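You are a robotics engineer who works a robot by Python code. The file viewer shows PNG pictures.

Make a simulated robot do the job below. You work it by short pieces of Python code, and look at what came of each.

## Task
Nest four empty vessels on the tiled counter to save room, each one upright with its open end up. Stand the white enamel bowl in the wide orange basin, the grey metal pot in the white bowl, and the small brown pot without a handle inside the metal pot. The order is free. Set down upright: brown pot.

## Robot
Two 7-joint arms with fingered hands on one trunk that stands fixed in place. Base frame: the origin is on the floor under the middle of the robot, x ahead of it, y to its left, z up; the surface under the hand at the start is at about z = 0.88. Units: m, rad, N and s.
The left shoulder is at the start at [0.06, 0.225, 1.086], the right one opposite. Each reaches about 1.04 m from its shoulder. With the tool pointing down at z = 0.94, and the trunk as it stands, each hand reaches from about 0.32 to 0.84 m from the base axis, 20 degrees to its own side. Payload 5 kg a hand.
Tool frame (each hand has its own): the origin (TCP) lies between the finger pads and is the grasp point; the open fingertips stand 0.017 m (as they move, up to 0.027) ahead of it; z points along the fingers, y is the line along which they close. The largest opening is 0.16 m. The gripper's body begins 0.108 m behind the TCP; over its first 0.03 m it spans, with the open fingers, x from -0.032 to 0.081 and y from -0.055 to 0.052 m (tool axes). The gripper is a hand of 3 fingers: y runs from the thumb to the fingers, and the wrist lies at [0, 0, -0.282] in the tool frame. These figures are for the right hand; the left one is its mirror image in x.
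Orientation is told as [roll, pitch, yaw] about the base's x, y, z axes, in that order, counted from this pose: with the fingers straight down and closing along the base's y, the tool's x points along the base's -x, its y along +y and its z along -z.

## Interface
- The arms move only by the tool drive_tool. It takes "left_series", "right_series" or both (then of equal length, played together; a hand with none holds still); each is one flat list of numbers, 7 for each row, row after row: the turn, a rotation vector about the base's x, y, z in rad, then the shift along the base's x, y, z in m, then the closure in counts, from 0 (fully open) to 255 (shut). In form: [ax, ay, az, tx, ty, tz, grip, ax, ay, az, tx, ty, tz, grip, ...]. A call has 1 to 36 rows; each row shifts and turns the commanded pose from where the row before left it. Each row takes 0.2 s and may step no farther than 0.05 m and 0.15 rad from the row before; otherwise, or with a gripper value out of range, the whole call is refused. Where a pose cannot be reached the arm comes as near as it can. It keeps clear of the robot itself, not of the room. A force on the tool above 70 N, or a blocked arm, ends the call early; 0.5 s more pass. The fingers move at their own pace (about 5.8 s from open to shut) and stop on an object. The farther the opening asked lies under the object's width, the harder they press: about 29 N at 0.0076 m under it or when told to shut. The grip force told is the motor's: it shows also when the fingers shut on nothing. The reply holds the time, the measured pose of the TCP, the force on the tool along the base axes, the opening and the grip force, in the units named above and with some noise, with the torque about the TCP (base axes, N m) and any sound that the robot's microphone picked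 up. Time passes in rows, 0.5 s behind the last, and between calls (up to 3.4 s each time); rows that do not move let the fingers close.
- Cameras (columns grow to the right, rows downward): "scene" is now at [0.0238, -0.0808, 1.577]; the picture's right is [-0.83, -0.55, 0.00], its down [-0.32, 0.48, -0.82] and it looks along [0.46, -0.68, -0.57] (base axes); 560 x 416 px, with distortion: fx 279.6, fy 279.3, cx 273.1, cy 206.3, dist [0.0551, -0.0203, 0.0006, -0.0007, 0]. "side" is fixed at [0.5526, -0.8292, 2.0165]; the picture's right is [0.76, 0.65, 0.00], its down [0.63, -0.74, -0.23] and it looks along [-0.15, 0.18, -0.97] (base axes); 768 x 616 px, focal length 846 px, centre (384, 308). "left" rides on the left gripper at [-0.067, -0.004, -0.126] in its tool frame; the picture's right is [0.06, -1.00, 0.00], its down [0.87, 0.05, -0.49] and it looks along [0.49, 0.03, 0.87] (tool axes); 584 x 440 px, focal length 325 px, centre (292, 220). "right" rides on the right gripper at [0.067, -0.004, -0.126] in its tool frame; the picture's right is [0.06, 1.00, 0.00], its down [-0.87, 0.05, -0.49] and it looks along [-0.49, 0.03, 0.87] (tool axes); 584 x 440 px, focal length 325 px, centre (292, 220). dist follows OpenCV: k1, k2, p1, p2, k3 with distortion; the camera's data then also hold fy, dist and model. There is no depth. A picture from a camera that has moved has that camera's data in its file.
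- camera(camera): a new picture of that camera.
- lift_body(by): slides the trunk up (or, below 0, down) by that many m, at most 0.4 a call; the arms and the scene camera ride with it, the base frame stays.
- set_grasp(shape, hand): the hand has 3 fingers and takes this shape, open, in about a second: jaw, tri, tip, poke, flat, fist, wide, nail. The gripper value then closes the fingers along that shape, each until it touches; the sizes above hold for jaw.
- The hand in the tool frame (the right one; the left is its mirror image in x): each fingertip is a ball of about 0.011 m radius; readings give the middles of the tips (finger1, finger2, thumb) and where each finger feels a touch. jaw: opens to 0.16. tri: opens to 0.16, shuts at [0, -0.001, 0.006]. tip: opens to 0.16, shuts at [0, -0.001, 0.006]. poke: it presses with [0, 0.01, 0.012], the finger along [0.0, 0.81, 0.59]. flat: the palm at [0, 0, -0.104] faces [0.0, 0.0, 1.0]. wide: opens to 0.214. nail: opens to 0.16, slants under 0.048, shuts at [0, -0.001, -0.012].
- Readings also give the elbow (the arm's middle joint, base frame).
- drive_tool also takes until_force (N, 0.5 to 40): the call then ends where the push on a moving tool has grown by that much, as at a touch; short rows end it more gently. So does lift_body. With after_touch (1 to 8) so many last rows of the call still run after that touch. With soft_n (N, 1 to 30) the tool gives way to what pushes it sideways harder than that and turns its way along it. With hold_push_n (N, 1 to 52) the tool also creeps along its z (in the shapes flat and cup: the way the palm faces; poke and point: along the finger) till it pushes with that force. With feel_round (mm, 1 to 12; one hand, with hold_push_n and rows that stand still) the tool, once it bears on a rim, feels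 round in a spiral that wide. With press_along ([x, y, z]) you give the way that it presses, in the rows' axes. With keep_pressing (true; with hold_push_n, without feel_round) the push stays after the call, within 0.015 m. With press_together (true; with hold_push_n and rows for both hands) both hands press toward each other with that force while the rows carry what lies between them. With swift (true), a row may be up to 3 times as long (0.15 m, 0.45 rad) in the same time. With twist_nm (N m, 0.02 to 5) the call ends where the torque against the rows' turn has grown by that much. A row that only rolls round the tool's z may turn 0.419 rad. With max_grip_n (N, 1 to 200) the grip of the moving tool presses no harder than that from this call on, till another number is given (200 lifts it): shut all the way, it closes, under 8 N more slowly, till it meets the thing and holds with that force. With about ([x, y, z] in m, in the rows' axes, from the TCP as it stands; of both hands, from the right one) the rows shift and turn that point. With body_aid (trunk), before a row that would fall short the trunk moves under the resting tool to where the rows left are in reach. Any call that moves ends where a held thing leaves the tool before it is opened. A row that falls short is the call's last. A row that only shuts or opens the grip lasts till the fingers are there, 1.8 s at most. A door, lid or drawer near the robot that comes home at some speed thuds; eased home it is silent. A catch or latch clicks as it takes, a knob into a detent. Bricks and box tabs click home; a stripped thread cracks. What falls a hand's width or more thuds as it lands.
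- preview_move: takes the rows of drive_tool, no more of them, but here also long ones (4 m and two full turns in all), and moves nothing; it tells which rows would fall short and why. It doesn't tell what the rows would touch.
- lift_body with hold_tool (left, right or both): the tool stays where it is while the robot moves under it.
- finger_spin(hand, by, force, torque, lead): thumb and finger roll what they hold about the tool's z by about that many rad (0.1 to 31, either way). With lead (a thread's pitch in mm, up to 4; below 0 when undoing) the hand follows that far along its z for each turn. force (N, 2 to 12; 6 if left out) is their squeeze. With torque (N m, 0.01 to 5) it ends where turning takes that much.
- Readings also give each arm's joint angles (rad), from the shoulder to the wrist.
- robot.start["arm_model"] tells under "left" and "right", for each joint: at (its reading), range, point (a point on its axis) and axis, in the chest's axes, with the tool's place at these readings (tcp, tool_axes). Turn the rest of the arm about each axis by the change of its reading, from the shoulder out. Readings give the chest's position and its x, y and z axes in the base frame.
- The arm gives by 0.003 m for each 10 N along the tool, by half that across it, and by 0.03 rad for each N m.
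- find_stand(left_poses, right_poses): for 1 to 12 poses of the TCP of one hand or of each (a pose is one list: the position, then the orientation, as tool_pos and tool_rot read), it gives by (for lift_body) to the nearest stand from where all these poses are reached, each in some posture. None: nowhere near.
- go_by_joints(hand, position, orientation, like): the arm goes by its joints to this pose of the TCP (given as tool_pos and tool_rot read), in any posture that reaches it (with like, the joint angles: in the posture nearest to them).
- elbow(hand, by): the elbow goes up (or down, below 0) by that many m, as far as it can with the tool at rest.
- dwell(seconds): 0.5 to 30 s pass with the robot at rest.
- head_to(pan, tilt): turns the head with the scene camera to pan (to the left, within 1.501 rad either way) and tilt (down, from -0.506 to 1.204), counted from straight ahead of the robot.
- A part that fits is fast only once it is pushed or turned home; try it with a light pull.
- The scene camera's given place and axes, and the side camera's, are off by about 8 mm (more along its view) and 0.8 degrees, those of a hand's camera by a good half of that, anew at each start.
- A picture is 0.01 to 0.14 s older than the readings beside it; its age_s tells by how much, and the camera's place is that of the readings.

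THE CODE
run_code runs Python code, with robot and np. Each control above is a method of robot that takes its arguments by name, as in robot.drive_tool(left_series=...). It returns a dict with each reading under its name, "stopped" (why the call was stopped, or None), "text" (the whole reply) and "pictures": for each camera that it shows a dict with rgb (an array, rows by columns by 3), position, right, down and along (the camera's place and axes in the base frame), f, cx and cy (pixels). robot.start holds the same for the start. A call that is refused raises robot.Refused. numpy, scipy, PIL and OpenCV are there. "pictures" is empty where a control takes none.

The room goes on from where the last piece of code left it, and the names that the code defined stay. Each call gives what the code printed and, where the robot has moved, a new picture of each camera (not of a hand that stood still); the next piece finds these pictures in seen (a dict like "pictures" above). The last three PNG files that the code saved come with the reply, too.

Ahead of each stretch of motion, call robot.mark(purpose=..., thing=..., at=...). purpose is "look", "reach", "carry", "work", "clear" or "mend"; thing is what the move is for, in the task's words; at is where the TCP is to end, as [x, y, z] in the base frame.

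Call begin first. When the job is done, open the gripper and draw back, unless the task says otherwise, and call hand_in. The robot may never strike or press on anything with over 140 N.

Request:
begin()

```text
The code runs in /workdir/runs/start0.
t: 0.0
left_tool_pos: [0.5301, -0.04, 1.1812]
left_tool_rot: [-0.002, -0.001, 0.001]
left_ft_force: [0.8, 0.0, 0.0]
left_wrist_torque: [0.0, 0.05, 0.03]
left_opening: 0.1599
left_grasp_force: 0.0
left_shape: jaw
left_fingertips: [[-0.0147, 0.0911, 0.006], [0.0151, 0.0909, 0.0055], [-0.0003, -0.0916, 0.0054]]
left_joint angles: [-0.71, 0.576, -0.058, 1.251, -0.834, 1.861, 1.674]
left_elbow: [0.2529, 0.1821, 1.4381]
right_tool_pos: [0.4518, -0.5299, 1.1913]
right_tool_rot: [0.002, 0.0, 0.0]
right_ft_force: [0.2, 0.4, 0.8]
right_wrist_torque: [-0.03, 0.04, -0.01]
right_opening: 0.1597
right_grasp_force: 0.0
right_shape: jaw
right_fingertips: [[0.0154, 0.0905, 0.0066], [-0.0151, 0.0903, 0.0068], [0.0002, -0.0927, 0.0048]]
right_joint angles: [0.777, 0.093, 0.45, 1.395, -0.97, 1.876, -2.512]
right_elbow: [0.1214, -0.3953, 1.4491]
trunk travel left (down, up): [-0.474, 0.116]
chest position: [0.0011, -0.0007, 1.0869]
chest axes: [[1.0, 0.0, -0.0001], [0.0, 1.0, 0.0001], [0.0001, -0.0001, 1.0]]
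head pan, tilt: [-0.983, 0.607]
at 0 s; pictures: scene, right, left, side
```

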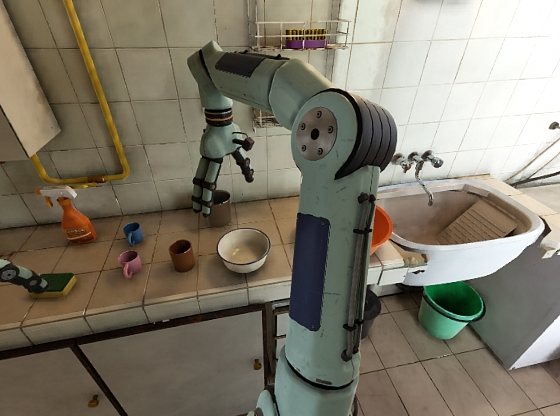

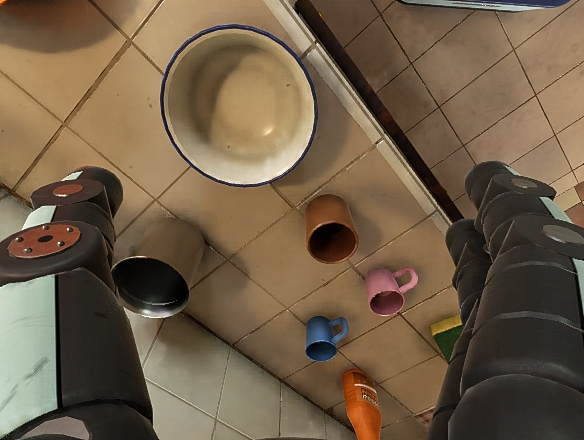

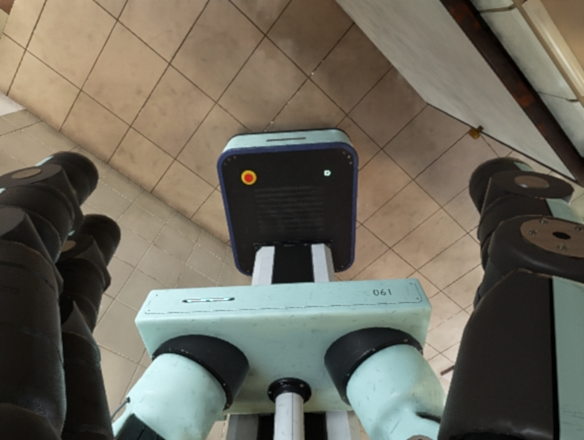

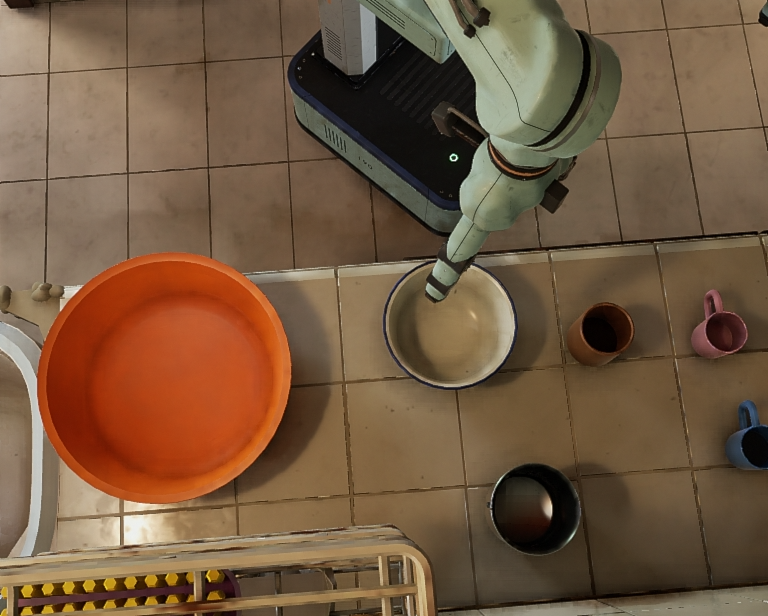

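```python
import numpy as np, cv2
from PIL import Image
S=robot.start
print(S.keys())
for k,p in S['pictures'].items():
    print(k,{a:(b if a!='rgb' else b.shape) for a,b in p.items()})
print(S['arm_model'])
P=S['pictures']
def up(p,box,s,name):
    im=Image.fromarray(p['rgb']).crop(box); im=im.resize((im.width*s,im.height*s),Image.BICUBIC); im.save(name)
up(P['side'],(360,230,768,600),3,'a.png')
up(P['right'],(90,0,450,380),3,'b.png')
up(P['scene'],(90,160,410,320),4,'c.png')
```

```text
dict_keys(['stopped', 'text', 't', 'left_tool_pos', 'left_tool_rot', 'left_ft_force', 'left_wrist_torque', 'left_opening', 'left_grasp_force', 'left_shape', 'left_fingertips', 'left_joint angles', 'left_elbow', 'right_tool_pos', 'right_tool_rot', 'right_ft_force', 'right_wrist_torque', 'right_opening', 'right_grasp_force', 'right_shape', 'right_fingertips', 'right_joint angles', 'right_elbow', 'trunk travel left (down, up)', 'chest position', 'chest axes', 'head pan, tilt', 'pictures', 'arm_model'])
scene {'position': array([ 0.0238, -0.0808,  1.577 ]), 'right': array([-0.8324, -0.5542,  0.    ]), 'down': array([-0.3164,  0.4752, -0.821 ]), 'along': array([ 0.455 , -0.6834, -0.5709]), 'f': 279.6, 'cx': 273.1, 'cy': 206.3, 'fy': 279.3, 'dist': array([ 0.0551, -0.0203,  0.0006, -0.0007,  0.    ]), 'model': 'radial', 'age_s': 0.024, 'rgb': (416, 560, 3)}
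right {'position': array([ 0.386 , -0.5331,  1.3177]), 'right': array([-6.110e-02,  9.982e-01,  4.000e-04]), 'down': array([0.8696, 0.0531, 0.491 ]), 'along': array([ 0.4901,  0.0303, -0.8712]), 'f': 325.1, 'cx': 292.0, 'cy': 220.0, 'age_s': 0.05, 'rgb': (440, 584, 3)}
left {'position': array([ 0.5966, -0.0437,  1.3085]), 'right': array([-6.030e-02, -9.982e-01, -1.000e-04]), 'down': array([-0.8698,  0.0525,  0.4907]), 'along': array([-0.4897,  0.0297, -0.8714]), 'f': 325.1, 'cx': 292.0, 'cy': 220.0, 'age_s': 0.023, 'rgb': (440, 584, 3)}
side {'position': array([ 0.5526, -0.8292,  2.0165]), 'right': array([0.7615, 0.6482, 0.    ]), 'down': array([ 0.6304, -0.7405, -0.2331]), 'along': array([-0.1511,  0.1775, -0.9724]), 'f': 846.2, 'cx': 384.0, 'cy': 308.0, 'age_s': 0.028, 'rgb': (616, 768, 3)}
{'left': {'at': [-0.71017, 0.57648, -0.05707, 1.25088, -0.83462, 1.8607, 1.67429], 'range': [[-2.25147, 2.25147], [-1.46608, 2.05949], [-2.56563, 2.56563], [0.03491, 2.56563], [-2.86234, 2.86234], [-2.86234, 2.86234], [-3.00197, 3.00197]], 'point': [[0.0599, 0.1664, -0.1604], [0.0599, 0.225, 0.0001], [0.1097, 0.2194, 0.1096], [0.2521, 0.1808, 0.3522], [0.3459, 0.1148, 0.3859], [0.5304, -0.0389, 0.3773], [0.5304, -0.0389, 0.3073]], 'axis': [[-0.0001, 0.343, 0.9393], [0.6519, 0.7123, -0.2601], [-0.4133, 0.0462, -0.9095], [0.6145, 0.7511, -0.2411], [-0.7679, 0.6396, 0.0357], [0.0894, 0.8614, 0.5001], [0.0, 0.0002, 1.0]], 'slides': [False, False, False, False, False, False, False], 'tcp': [0.5304, -0.0389, 0.0956], 'tool_axes': [[-1.0, -0.0001, 0.0], [-0.0001, 1.0, -0.0001], [0.0, -0.0002, -1.0]]}, 'right': {'at': [0.7758, 0.09233, 0.45117, 1.39539, -0.96988, 1.8771, -2.51135], 'range': [[-2.25147, 2.25147], [-1.46608, 2.05949], [-2.56563, 2.56563], [0.03491, 2.56563], [-2.86234, 2.86234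], [-2.86234, 2.86234], [-3.00197, 3.00197]], 'point': [[0.0599, -0.1661, -0.1603], [0.0599, -0.2247, 0.0001], [0.0678, -0.2731, 0.1102], [0.1231, -0.3966, 0.3597], [0.2257, -0.448, 0.3932], [0.452, -0.5285, 0.3875], [0.4521, -0.5285, 0.3175]], 'axis': [[0.0001, 0.3428, -0.9394], [0.7003, 0.6706, 0.2447], [0.0657, -0.402, 0.9133], [0.3203, 0.8753, 0.3622], [0.942, -0.3348, -0.024], [0.6996, 0.5103, -0.5002], [0.0001, -0.0002, -1.0]], 'slides': [False, False, False, False, False, False, False], 'tcp': [0.4521, -0.5285, 0.1058], 'tool_axes': [[-1.0, 0.0, -0.0001], [0.0, 1.0, -0.0002], [0.0001, -0.0002, -1.0]]}}
at 0 s; pictures: a.png, b.png, c.png
```

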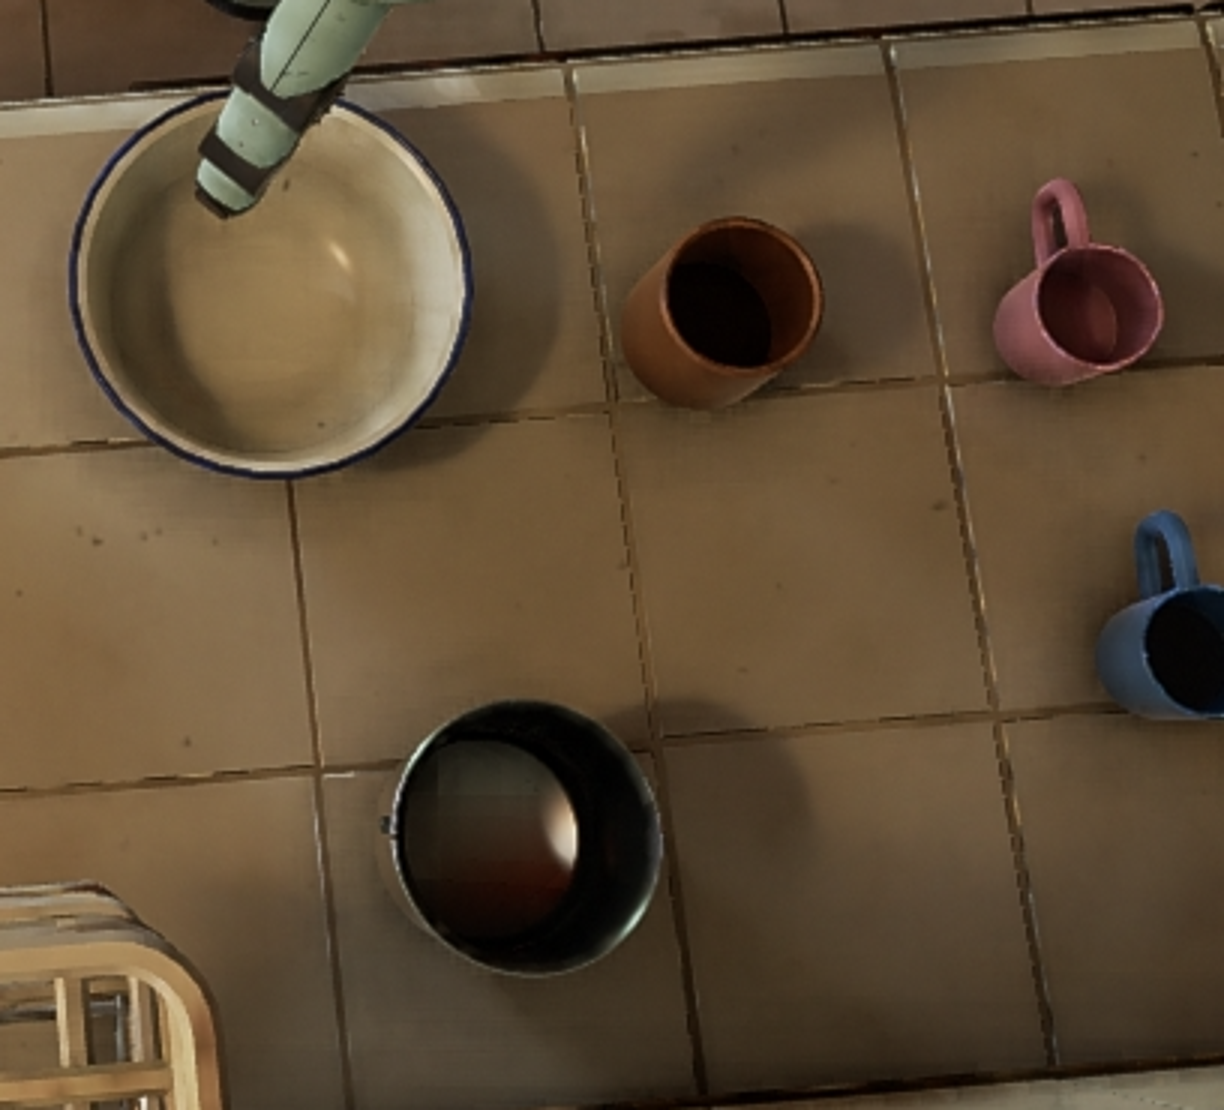

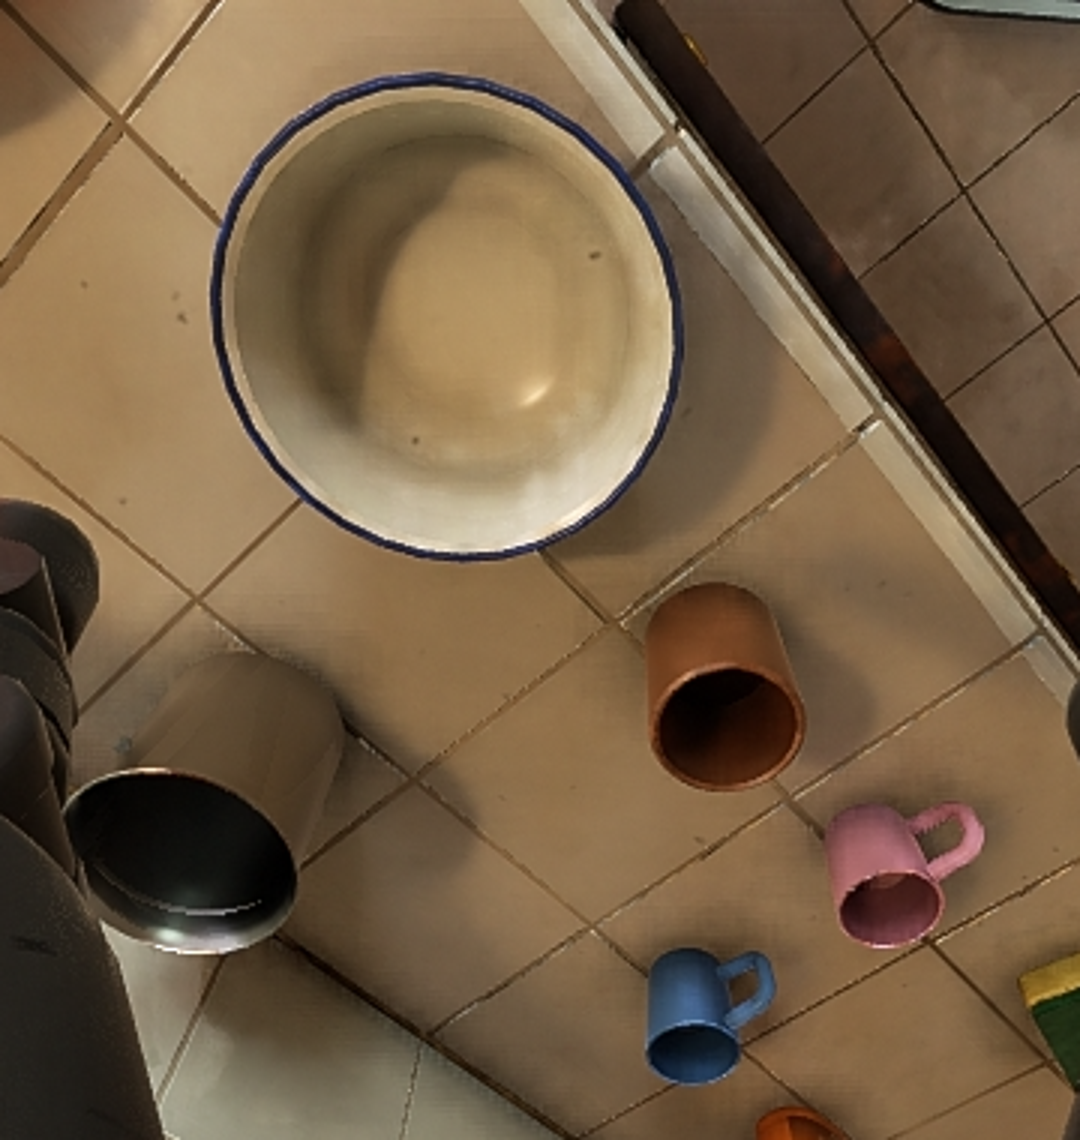

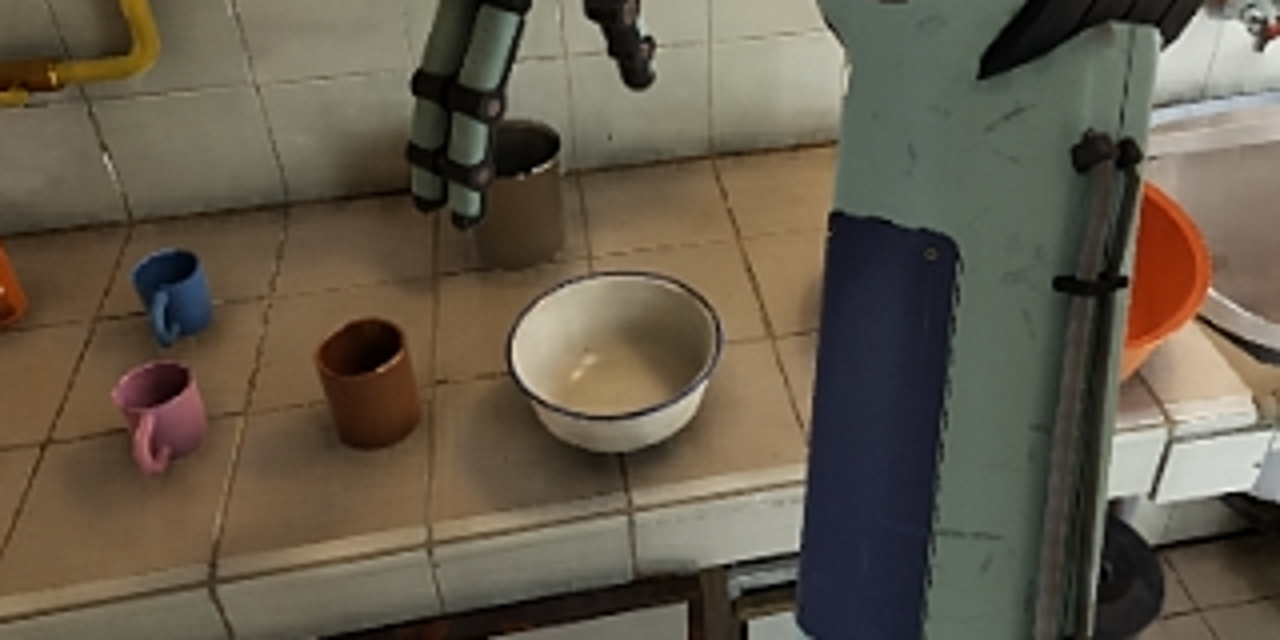

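```python
from scipy.optimize import least_squares
from scipy.spatial.transform import Rotation as R
def ray(p,u,v):
    if 'dist' in p:
        K=np.array([[p['f'],0,p['cx']],[0,p['fy'],p['cy']],[0,0,1]])
        x,y=cv2.undistortPoints(np.array([[[u,v]]],float),K,np.array(p['dist'],float))[0,0]
    else:
        x=(u-p['cx'])/p['f']; y=(v-p['cy'])/p['f']
    d=np.array(p['along'])+x*np.array(p['right'])+y*np.array(p['down'])
    return np.array(p['position']),d/np.linalg.norm(d)
def onz(p,u,v,z):
    o,d=ray(p,u,v); return o+d*(z-o[2])/d[2]
def proj(p,X):
    X=np.atleast_2d(X)-np.array(p['position'])
    z=X@p['along']; x=X@p['right']/z; y=X@p['down']/z
    if 'dist' in p:
        k1,k2,p1,p2,k3=p['dist']; r2=x*x+y*y; k=1+k1*r2+k2*r2*r2
        x,y=x*k+2*p1*x*y+p2*(r2+2*x*x), y*k+p1*(r2+2*y*y)+2*p2*x*y
    return np.stack([p['cx']+p['f']*x,p['cy']+p.get('fy',p['f'])*y],1)
def tri(obs):
    A=np.zeros((3,3));b=np.zeros(3)
    for p,u,v in obs:
        o,d=ray(p,u,v); M=np.eye(3)-np.outer(d,d); A+=M;b+=M@o
    X=np.linalg.solve(A,b)
    return X,[np.round(proj(p,X)[0]-[u,v],1) for p,u,v in obs]
sd=lambda u,v:(360+(u+.5)/3-.5,230+(v+.5)/3-.5)
rt=lambda u,v:(90+(u+.5)/3-.5,(v+.5)/3-.5)
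sc=lambda u,v:(90+(u+.5)/4-.5,160+(v+.5)/4-.5)
corners=[ dict(side=sd(613,408),right=rt(612,623),scene=sc(436,385)),
 dict(side=sd(655,741),right=rt(416,778),scene=sc(438,275)),
 dict(side=sd(318,769),right=rt(196,599)),
 dict(side=sd(995,716),right=rt(592,925),scene=sc(273,293)),
 dict(side=sd(943,378),right=rt(789,797),scene=sc(247,411)),
 dict(side=sd(703,1098),right=rt(268,930),scene=sc(438,191))][:5]
for c in corners:
    print(tri([(P[k],*v) for k,v in c.items()]))
rims={'bowl':dict(side=[sd(*a) for a in [(72,280),(100,178),(160,120),(400,135),(450,205),(470,290),(440,385),(370,450),(280,476),(180,455),(105,385)]],
 right=[rt(*a) for a in [(215,300),(250,175),(330,100),(430,77),(550,115),(640,200),(679,330),(650,455),(570,533),(470,557),(340,522),(250,425)]],
 scene=[sc(*a) for a in [(508,350),(540,298),(620,273),(690,292),(722,340),(690,392),(610,416),(540,400)]]),
'metal':dict(side=[sd(*a) for a in [(394,835),(425,742),(520,700),(615,738),(661,840),(625,932),(530,975),(435,932)]],
 right=[rt(*a) for a in [(66,808),(140,769),(220,791),(280,840),(298,890),(265,938),(200,953),(110,920)]],
 scene=[sc(*a) for a in [(520,119),(550,126),(561,145),(545,168),(505,178)]]),
'brown':dict(side=[sd(*a) for a in [(662,292),(685,237),(740,216),(800,240),(823,293),(800,350),(742,372),(685,348)]],
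 right=[rt(*a) for a in [(649,728),(672,680),(725,662),(785,682),(806,727),(782,774),(728,792),(672,774)]],
 scene=[sc(*a) for a in [(316,355),(335,328),(370,317),(400,326),(407,344),(390,368),(352,379),(325,371)]])}
def fitrim(obs,cams,x0):
    def res(x):
        r=[]
        for k,pts in obs.items():
            for u,v in pts:
                X=onz(cams[k],u,v,x[2]); r.append(np.hypot(*(X[:2]-x[:2]))-x[3])
        return r
    s=least_squares(res,x0); return s.x,np.std(s.fun)
for n,o in rims.items():
    X=onz(P['side'],*np.mean(o['side'],0),0.97)
    print(n,fitrim(o,P,[X[0],X[1],.97,.05]))
up(P['side'],(0,220,460,616),3,'a.png')
up(P['scene'],(200,0,560,330),3,'b.png')
```

```text
(array([ 0.61534294, -0.51974915,  0.88258695]), [array([ 3.1, -2.6]), array([-2.2,  3.7]), array([1.9, 1.2])])
(array([ 0.72054541, -0.6241231 ,  0.88183224]), [array([ 4.1, -2.7]), array([-3.3,  4.3]), array([1.8, 1.7])])
(array([ 0.61626342, -0.73264239,  0.86320588]), [array([ 1.6, -0. ]), array([-1., -1.])])
(array([ 0.82713874, -0.51939889,  0.88216126]), [array([ 3.3, -2.6]), array([-2.3,  5. ]), array([2.1, 2.1])])
(array([ 0.72062943, -0.41247703,  0.88282483]), [array([ 2.7, -2.4]), array([-1.3,  4.6]), array([2.4, 1.6])])
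bowl (array([ 0.46642106, -0.58947094,  0.95956261,  0.08402312]), np.float64(0.005495717735104857))
metal (array([ 0.68473473, -0.70710582,  0.99888094,  0.05097784]), np.float64(0.007283400808620611))
brown (array([ 0.62251791, -0.46843562,  0.96607673,  0.03469908]), np.float64(0.005526553642047218))
at 0 s; pictures: a.png, b.png
```

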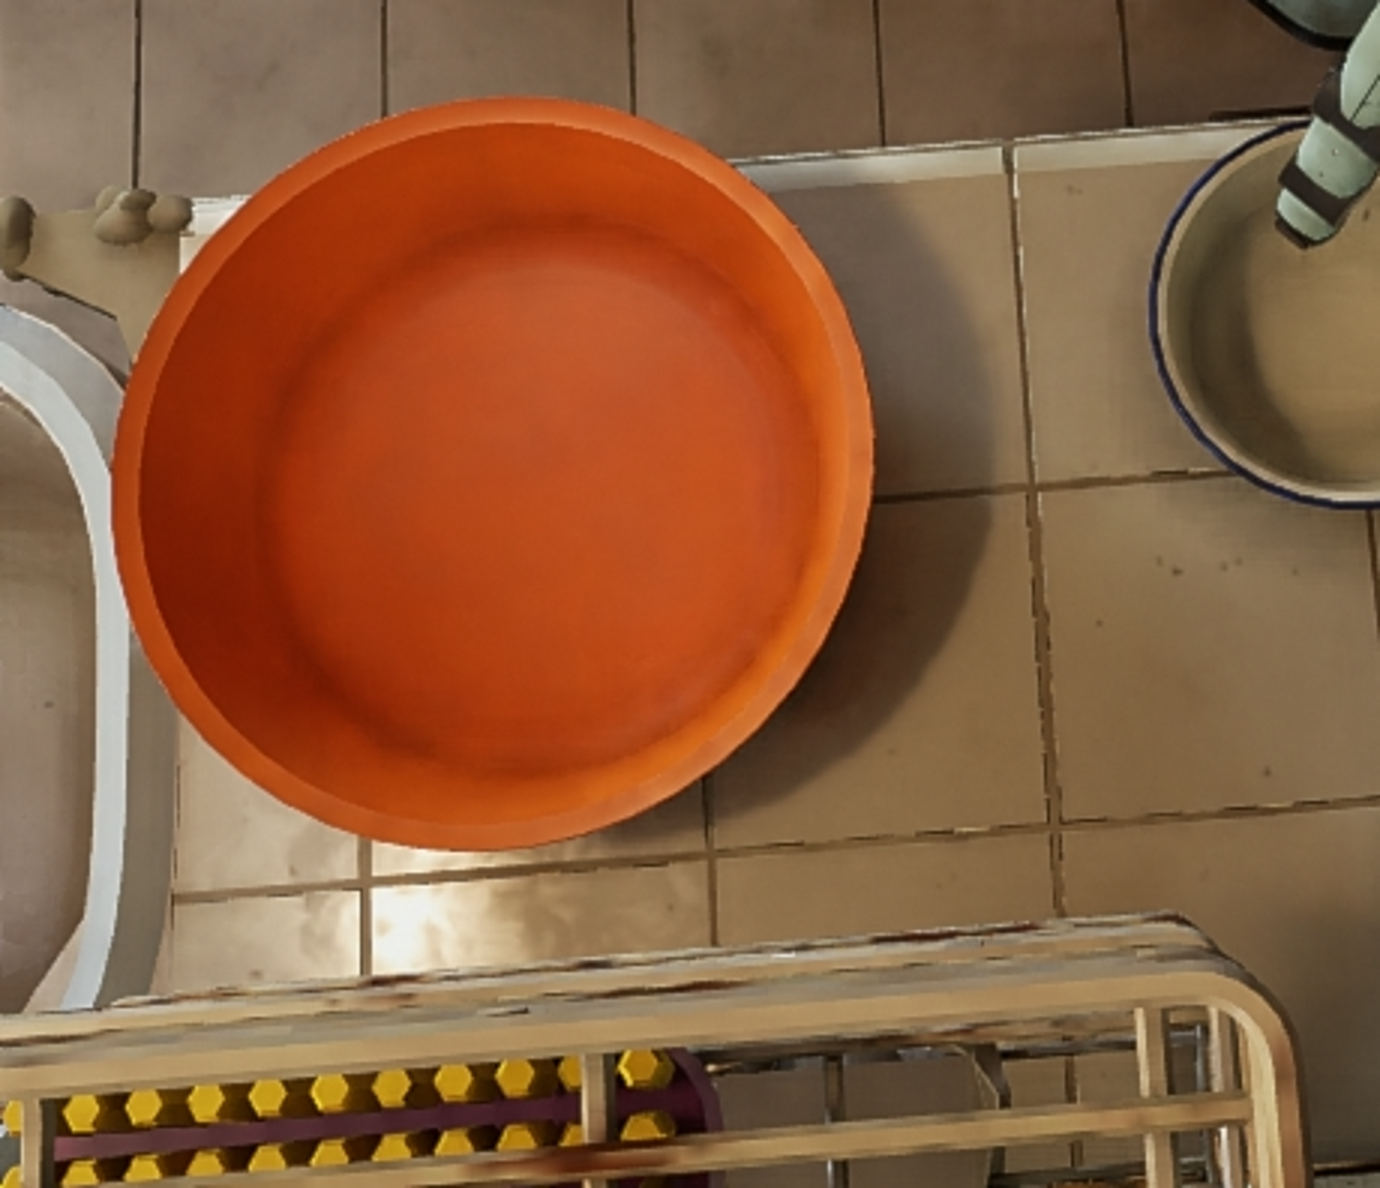

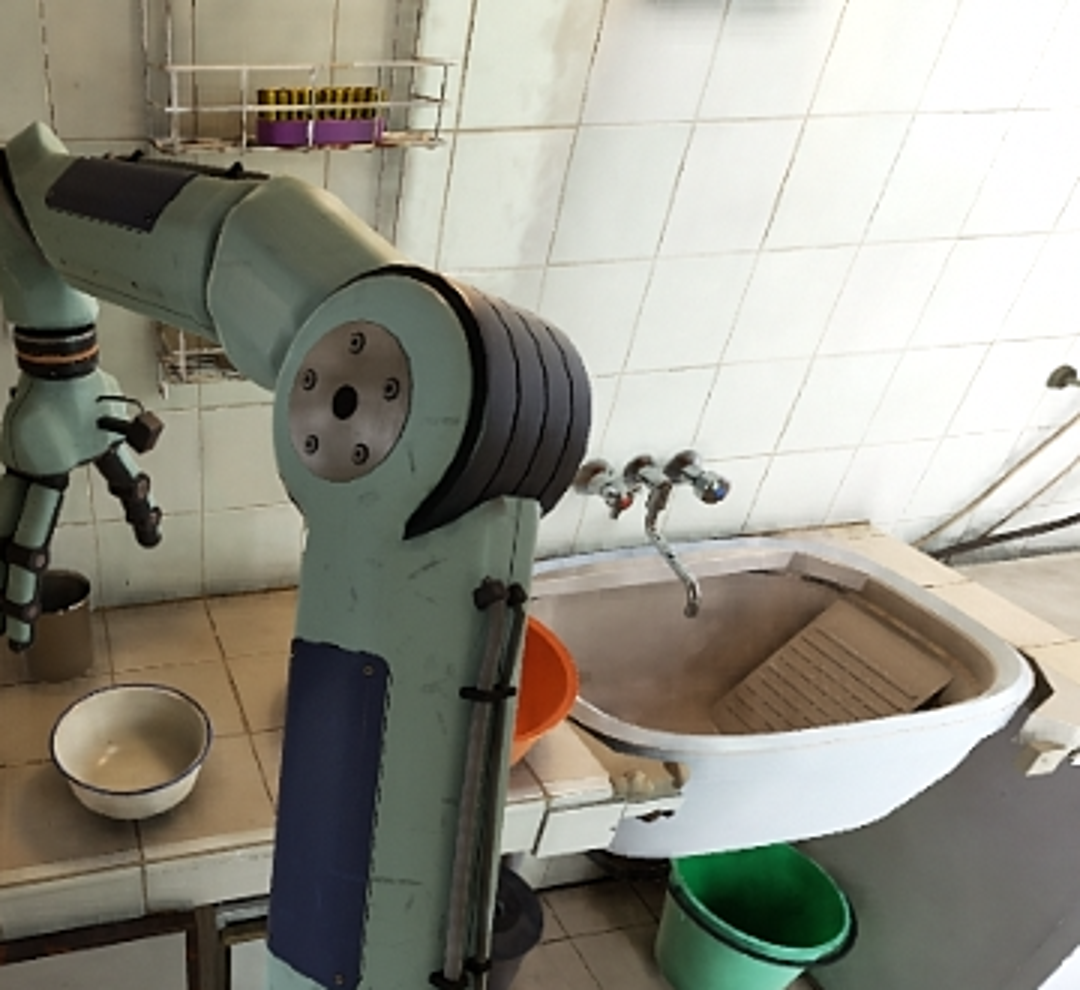

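```python
def toolR(rot):
    return R.from_euler('xyz',rot).as_matrix()@np.diag([-1,1,-1.])
def tips(r,h='right'):
    return np.array(r[h+'_tool_pos'])+np.array(r[h+'_fingertips'])@toolR(r[h+'_tool_rot']).T
for k in ['scene','side','right']:
    print(k,proj(P[k],tips(S)),proj(P[k],tips(S,'left')))
def over(p,box,s,name,pts=(),circ=(),gain=1):
    im=Image.fromarray(p['rgb']).crop(box); im=np.array(im.resize((im.width*s,im.height*s),Image.BICUBIC))
    if gain!=1: im=(255*(im/255.)**(1/gain)).astype(np.uint8)
    def px(X): return (proj(p,X)-np.array(box[:2])+.5)*s-.5
    for X in pts:
        q=px(X)[0]
        if np.abs(q).max()<1e4: cv2.circle(im,(int(q[0]),int(q[1])),3,(255,0,0),-1)
    for c in circ:
        a=np.linspace(0,2*np.pi,72)
        for q in px(np.c_[c[0]+c[3]*np.cos(a),c[1]+c[3]*np.sin(a),c[2]+0*a]):
            if np.abs(q).max()<1e4: cv2.circle(im,(int(round(q[0])),int(round(q[1]))),1,(0,255,0),-1)
    Image.fromarray(im).save(name)
T=list(tips(S))+list(tips(S,'left'))
over(P['scene'],(0,130,300,330),4,'a.png',T)
over(P['side'],(380,0,768,330),3,'b.png',T)
over(P['right'],(0,0,584,440),2,'c.png',T[:3],gain=1.4)
```

```text
scene [[211.2826595  215.26003859]
 [201.95541523 211.07663856]
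 [253.26832055 180.74042184]] [[-113.65972033  380.22068582]
 [-108.36587806  393.76006885]
 [  43.45265667  290.74191147]]
side [[539.16587872 149.17859496]
 [561.87659868 166.83137648]
 [440.14990459 285.20169229]] [[ 873.6759974   -91.54845518]
 [ 851.94551762 -106.08997009]
 [ 774.04509556    8.24033832]]
right [[497.18229608 182.75853866]
 [473.36264052 240.53556477]
 [ 81.01580373 192.40099639]] [[1140.17350157  366.42705066]
 [1204.92836346  336.37225922]
 [ 909.11266698  341.87051236]]
at 0 s; pictures: a.png, b.png, c.png
```

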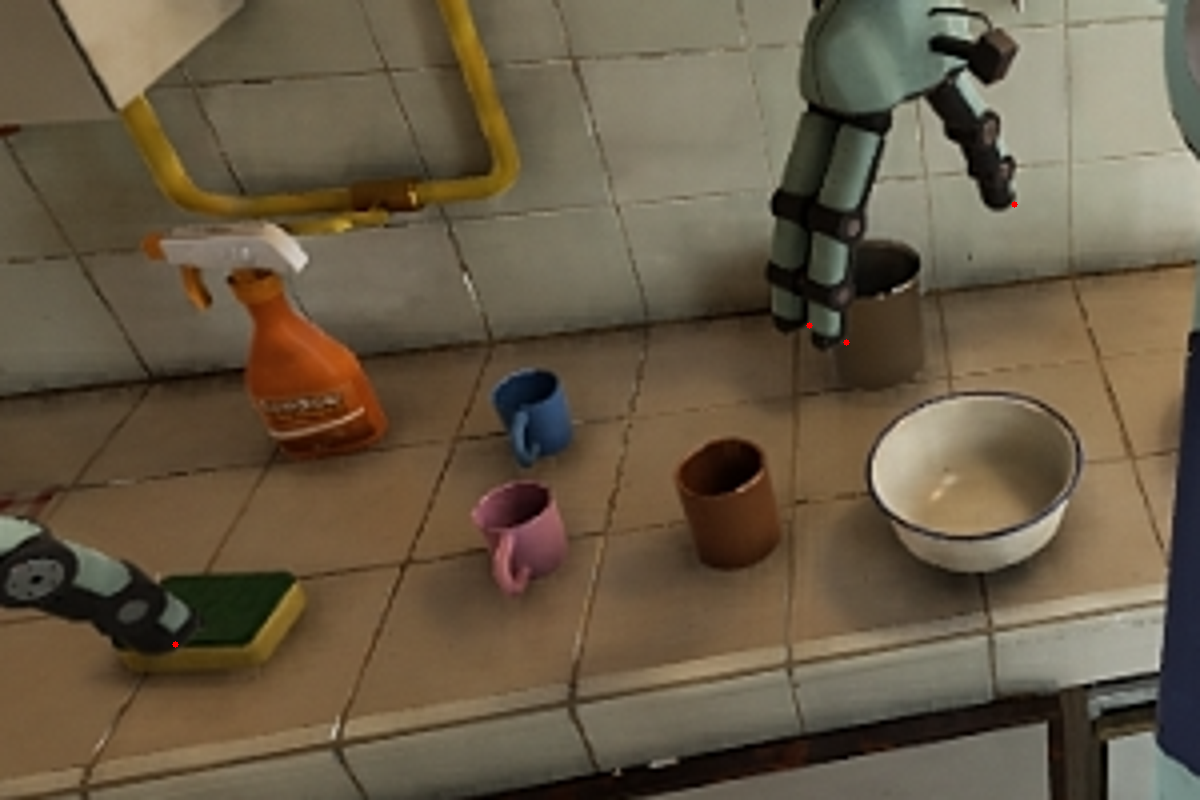

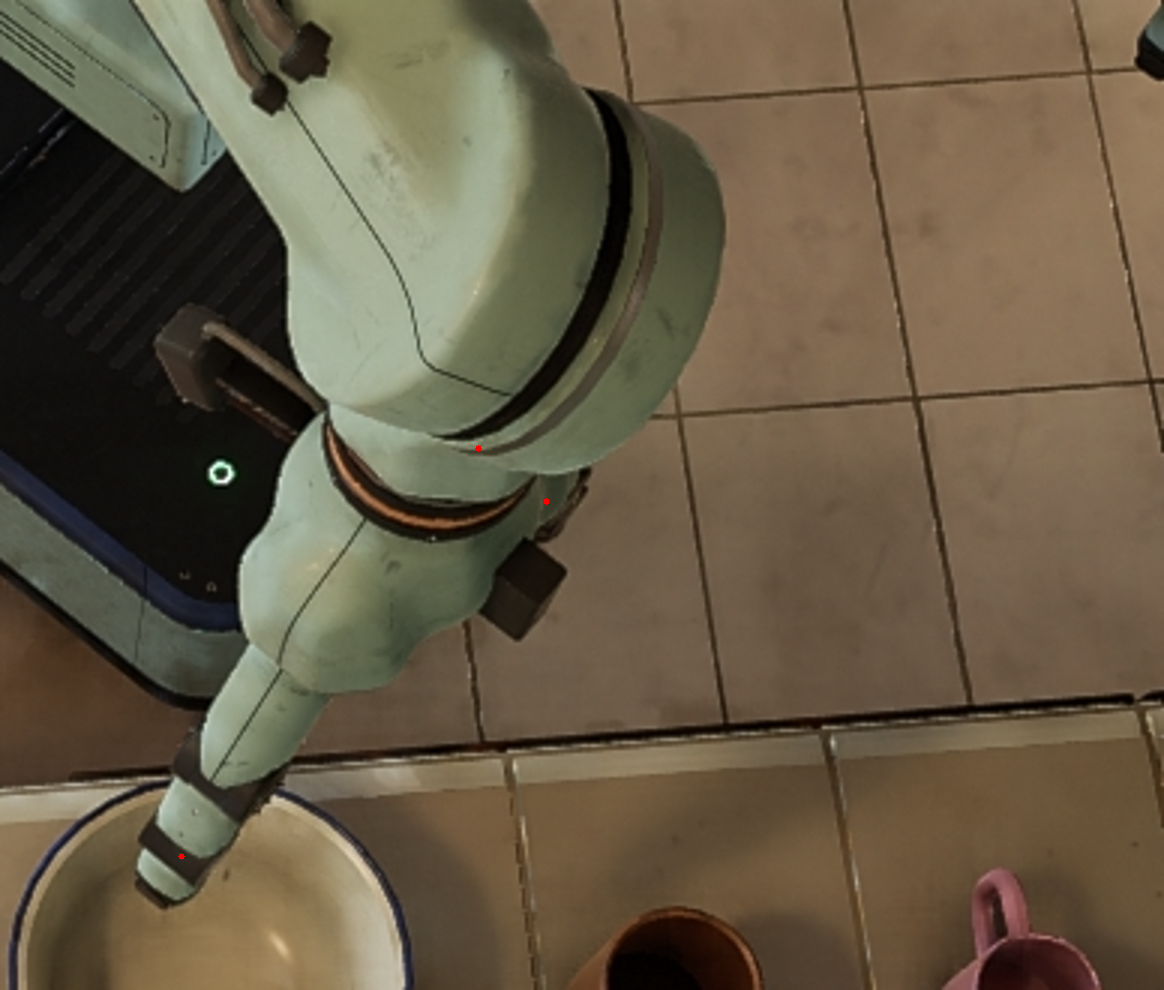

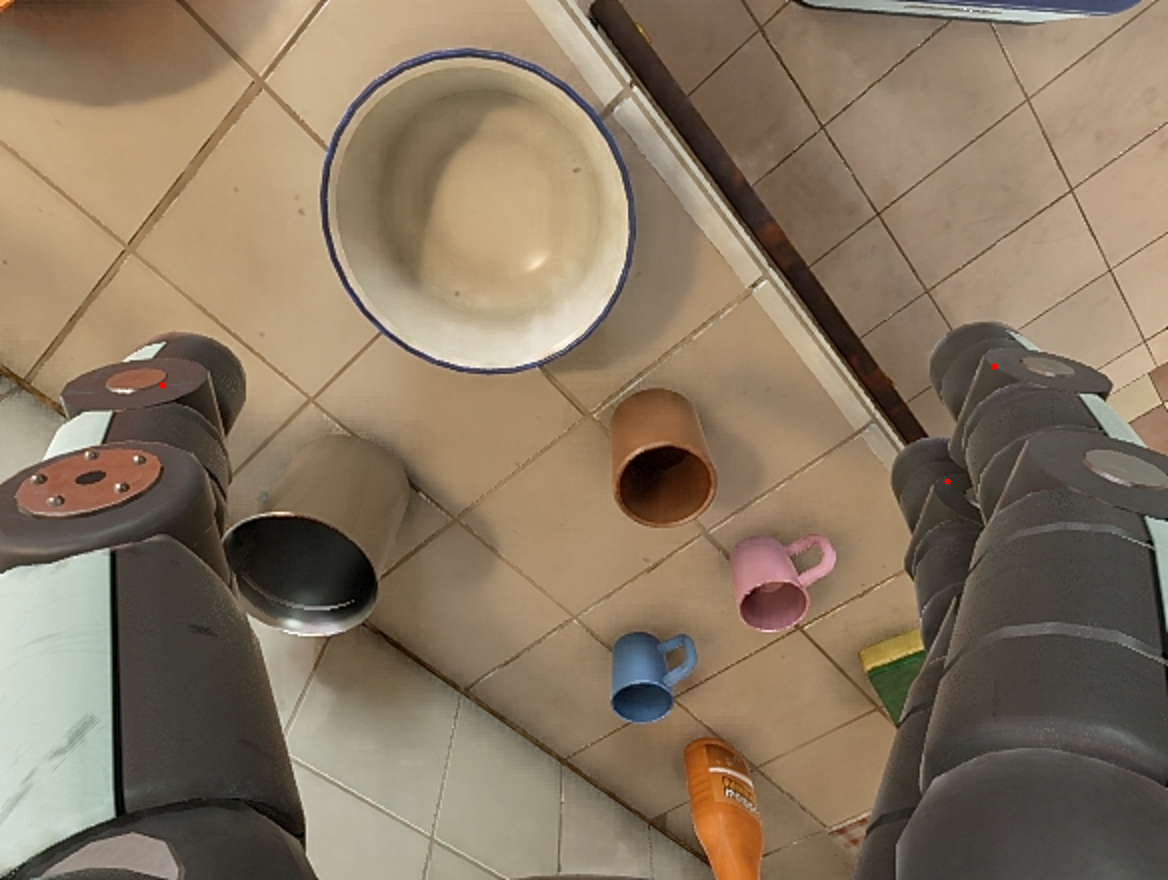

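```python
def mk(x0,y0,s): return lambda u,v:(x0+(u+.5)/s-.5,y0+(v+.5)/s-.5)
sd2=mk(0,220,3); rt2=mk(0,0,2); sc2=mk(0,130,4); sd3=mk(380,0,3); sc3=mk(200,0,3)
grid={'side':{(0,0):sd(613,408),(0,1):sd(655,741),(-1,1):sd(318,769),(1,1):sd(995,716),(1,0):sd(943,378),(-2,0):sd2(1032,487),(-2,1):sd2(1053,826),(-3,1):sd2(710,854),(-4,1):sd2(365,883)},
'right':{(-2,0):rt2(259,82),(-2,1):rt2(129,249),(-1,1):rt(196,599),(0,1):rt(416,778),(0,0):rt(612,623),(1,1):rt(592,925),(1,0):rt(789,797)},
'scene':{(0,0):sc2(796,505),(0,1):sc2(798,395),(1,1):sc2(632,415),(1,0):sc2(606,532),(2,1):sc2(457,437),(2,0):sc2(408,563),(-1,1):sc2(949,377),(-2,0):sc2(1133,457),(-2,1):sc2(1102,357)}}
known=[('scene',T[0],sc2(826,335)),('scene',T[1],sc2(788,318)),('scene',T[2],sc2(998,195)),('side',T[2],sd3(166,878))]
rims['basin']=dict(side=[sd2(*a) for a in [(111,480),(150,325),(260,190),(400,113),(530,96),(680,132),(800,230),(865,370),(872,490),(835,610),(730,755),(600,828),(460,849),(300,808),(175,700),(125,590)]],
  scene=[sc(*a) for a in [(1150,183),(1185,208),(1208,250),(1210,285),(1195,315)]])
def corr(p,d):
    q=dict(p); B=np.array([p['right'],p['down'],p['along']]).T
    U,_,Vt=np.linalg.svd(B); B=U@Vt
    B2=B@R.from_rotvec(d[:3]).as_matrix()
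    q['right'],q['down'],q['along']=B2.T; q['position']=np.array(p['position'])+B@d[3:6]
    return q
names=['bowl','metal','brown','basin']; CN=['scene','side','right']
def rimres(c,pts,x):
    r=[]
    for u,v in pts:
        X=onz(c,u,v,x[2]); d=X[:2]-x[:2]; Y=np.r_[x[:2]+d/np.linalg.norm(d)*x[3],x[2]]
        t=np.array([-d[1],d[0],0])/np.linalg.norm(d)
        a,b=proj(c,[Y,Y+t*1e-3]); tt=(b-a)/np.linalg.norm(b-a)
        r.append((np.array([u,v])-a)@np.array([-tt[1],tt[0]]))
    return r
def res(x):
    C={k:corr(P[k],x[6*i:6*i+6]) for i,k in enumerate(CN)}
    r=[]
    for i,k in enumerate(CN):
        s=.55 if k=='right' else 1
        r+=list(x[6*i:6*i+6]/(s*np.array([.008,.008,.008,.005,.005,.008])))
    gx,gy,gz,ga,gp,gq=x[18:24]
    r.append((gz-.88)/.004)
    e1=np.array([np.cos(ga),np.sin(ga),0]);e2=np.array([np.sin(ga),-np.cos(ga),0])
    for k,g in grid.items():
        for (i,j),uv in g.items():
            r+=list((proj(C[k],np.array([gx,gy,gz])+gp*i*e1+gq*j*e2)[0]-uv)/.7)
    for k,X,uv in known: r+=list((proj(C[k],X)[0]-uv)/(1.2 if k=='scene' else 2.5))
    for n,nm in enumerate(names):
        for k,pts in rims[nm].items():
            r+=list(np.array(rimres(C[k],pts,x[24+4*n:28+4*n]))/.7)
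    return r
x0=np.r_[np.zeros(18),.615,-.52,.88,np.pi/4,.15,.15, .466,-.589,.96,.084, .685,-.707,1,.052,.622,-.468,.966,.035,onz(P['side'],165,378,.99),.155]
s=least_squares(res,x0); x=s.x
np.set_printoptions(precision=4,suppress=True,linewidth=150)
print(x[:18].reshape(3,6)); print(x[18:24]); print(x[24:].reshape(4,4)); print(np.std(s.fun))
cov=np.linalg.inv(s.jac.T@s.jac); print(np.sqrt(np.diag(cov))[18:])
D={k:x[6*i:6*i+6].copy() for i,k in enumerate(CN)}
C={k:corr(P[k],D[k]) for k in CN}
RM={nm:x[24+4*n:28+4*n].copy() for n,nm in enumerate(names)}
circ=list(RM.values())+[[*RM[n][:2],x[20],RM[n][3]] for n in ['metal','brown']]
over(C['scene'],(90,160,410,320),4,'a.png',T,circ)
over(C['side'],(0,230,768,600),2,'b.png',T,circ)
over(C['right'],(90,0,450,380),3,'c.png',T[:3],circ,gain=1.4)
```

```text
[[-0.007   0.004   0.0023  0.0074  0.0012  0.0009]
 [ 0.0022 -0.002   0.0012  0.0054 -0.0029  0.0079]
 [-0.0031 -0.0048  0.0001 -0.0005  0.0001 -0.0066]]
[ 0.611  -0.5187  0.8811  0.7831  0.1492  0.1488]
[[ 0.4627 -0.5889  0.9543  0.0847]
 [ 0.6825 -0.7055  0.9978  0.0516]
 [ 0.6191 -0.4675  0.9626  0.0343]
 [ 0.2367 -0.8713  0.9779  0.1563]]
0.6350169611561904
[0.0023 0.0019 0.0028 0.0036 0.0009 0.001  0.0019 0.0018 0.0025 0.0005 0.0024 0.0021 0.0024 0.0004 0.0022 0.0018 0.0025 0.0003 0.0024 0.0028 0.0036
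 0.001 ]
at 0 s; pictures: a.png, b.png, c.png
```

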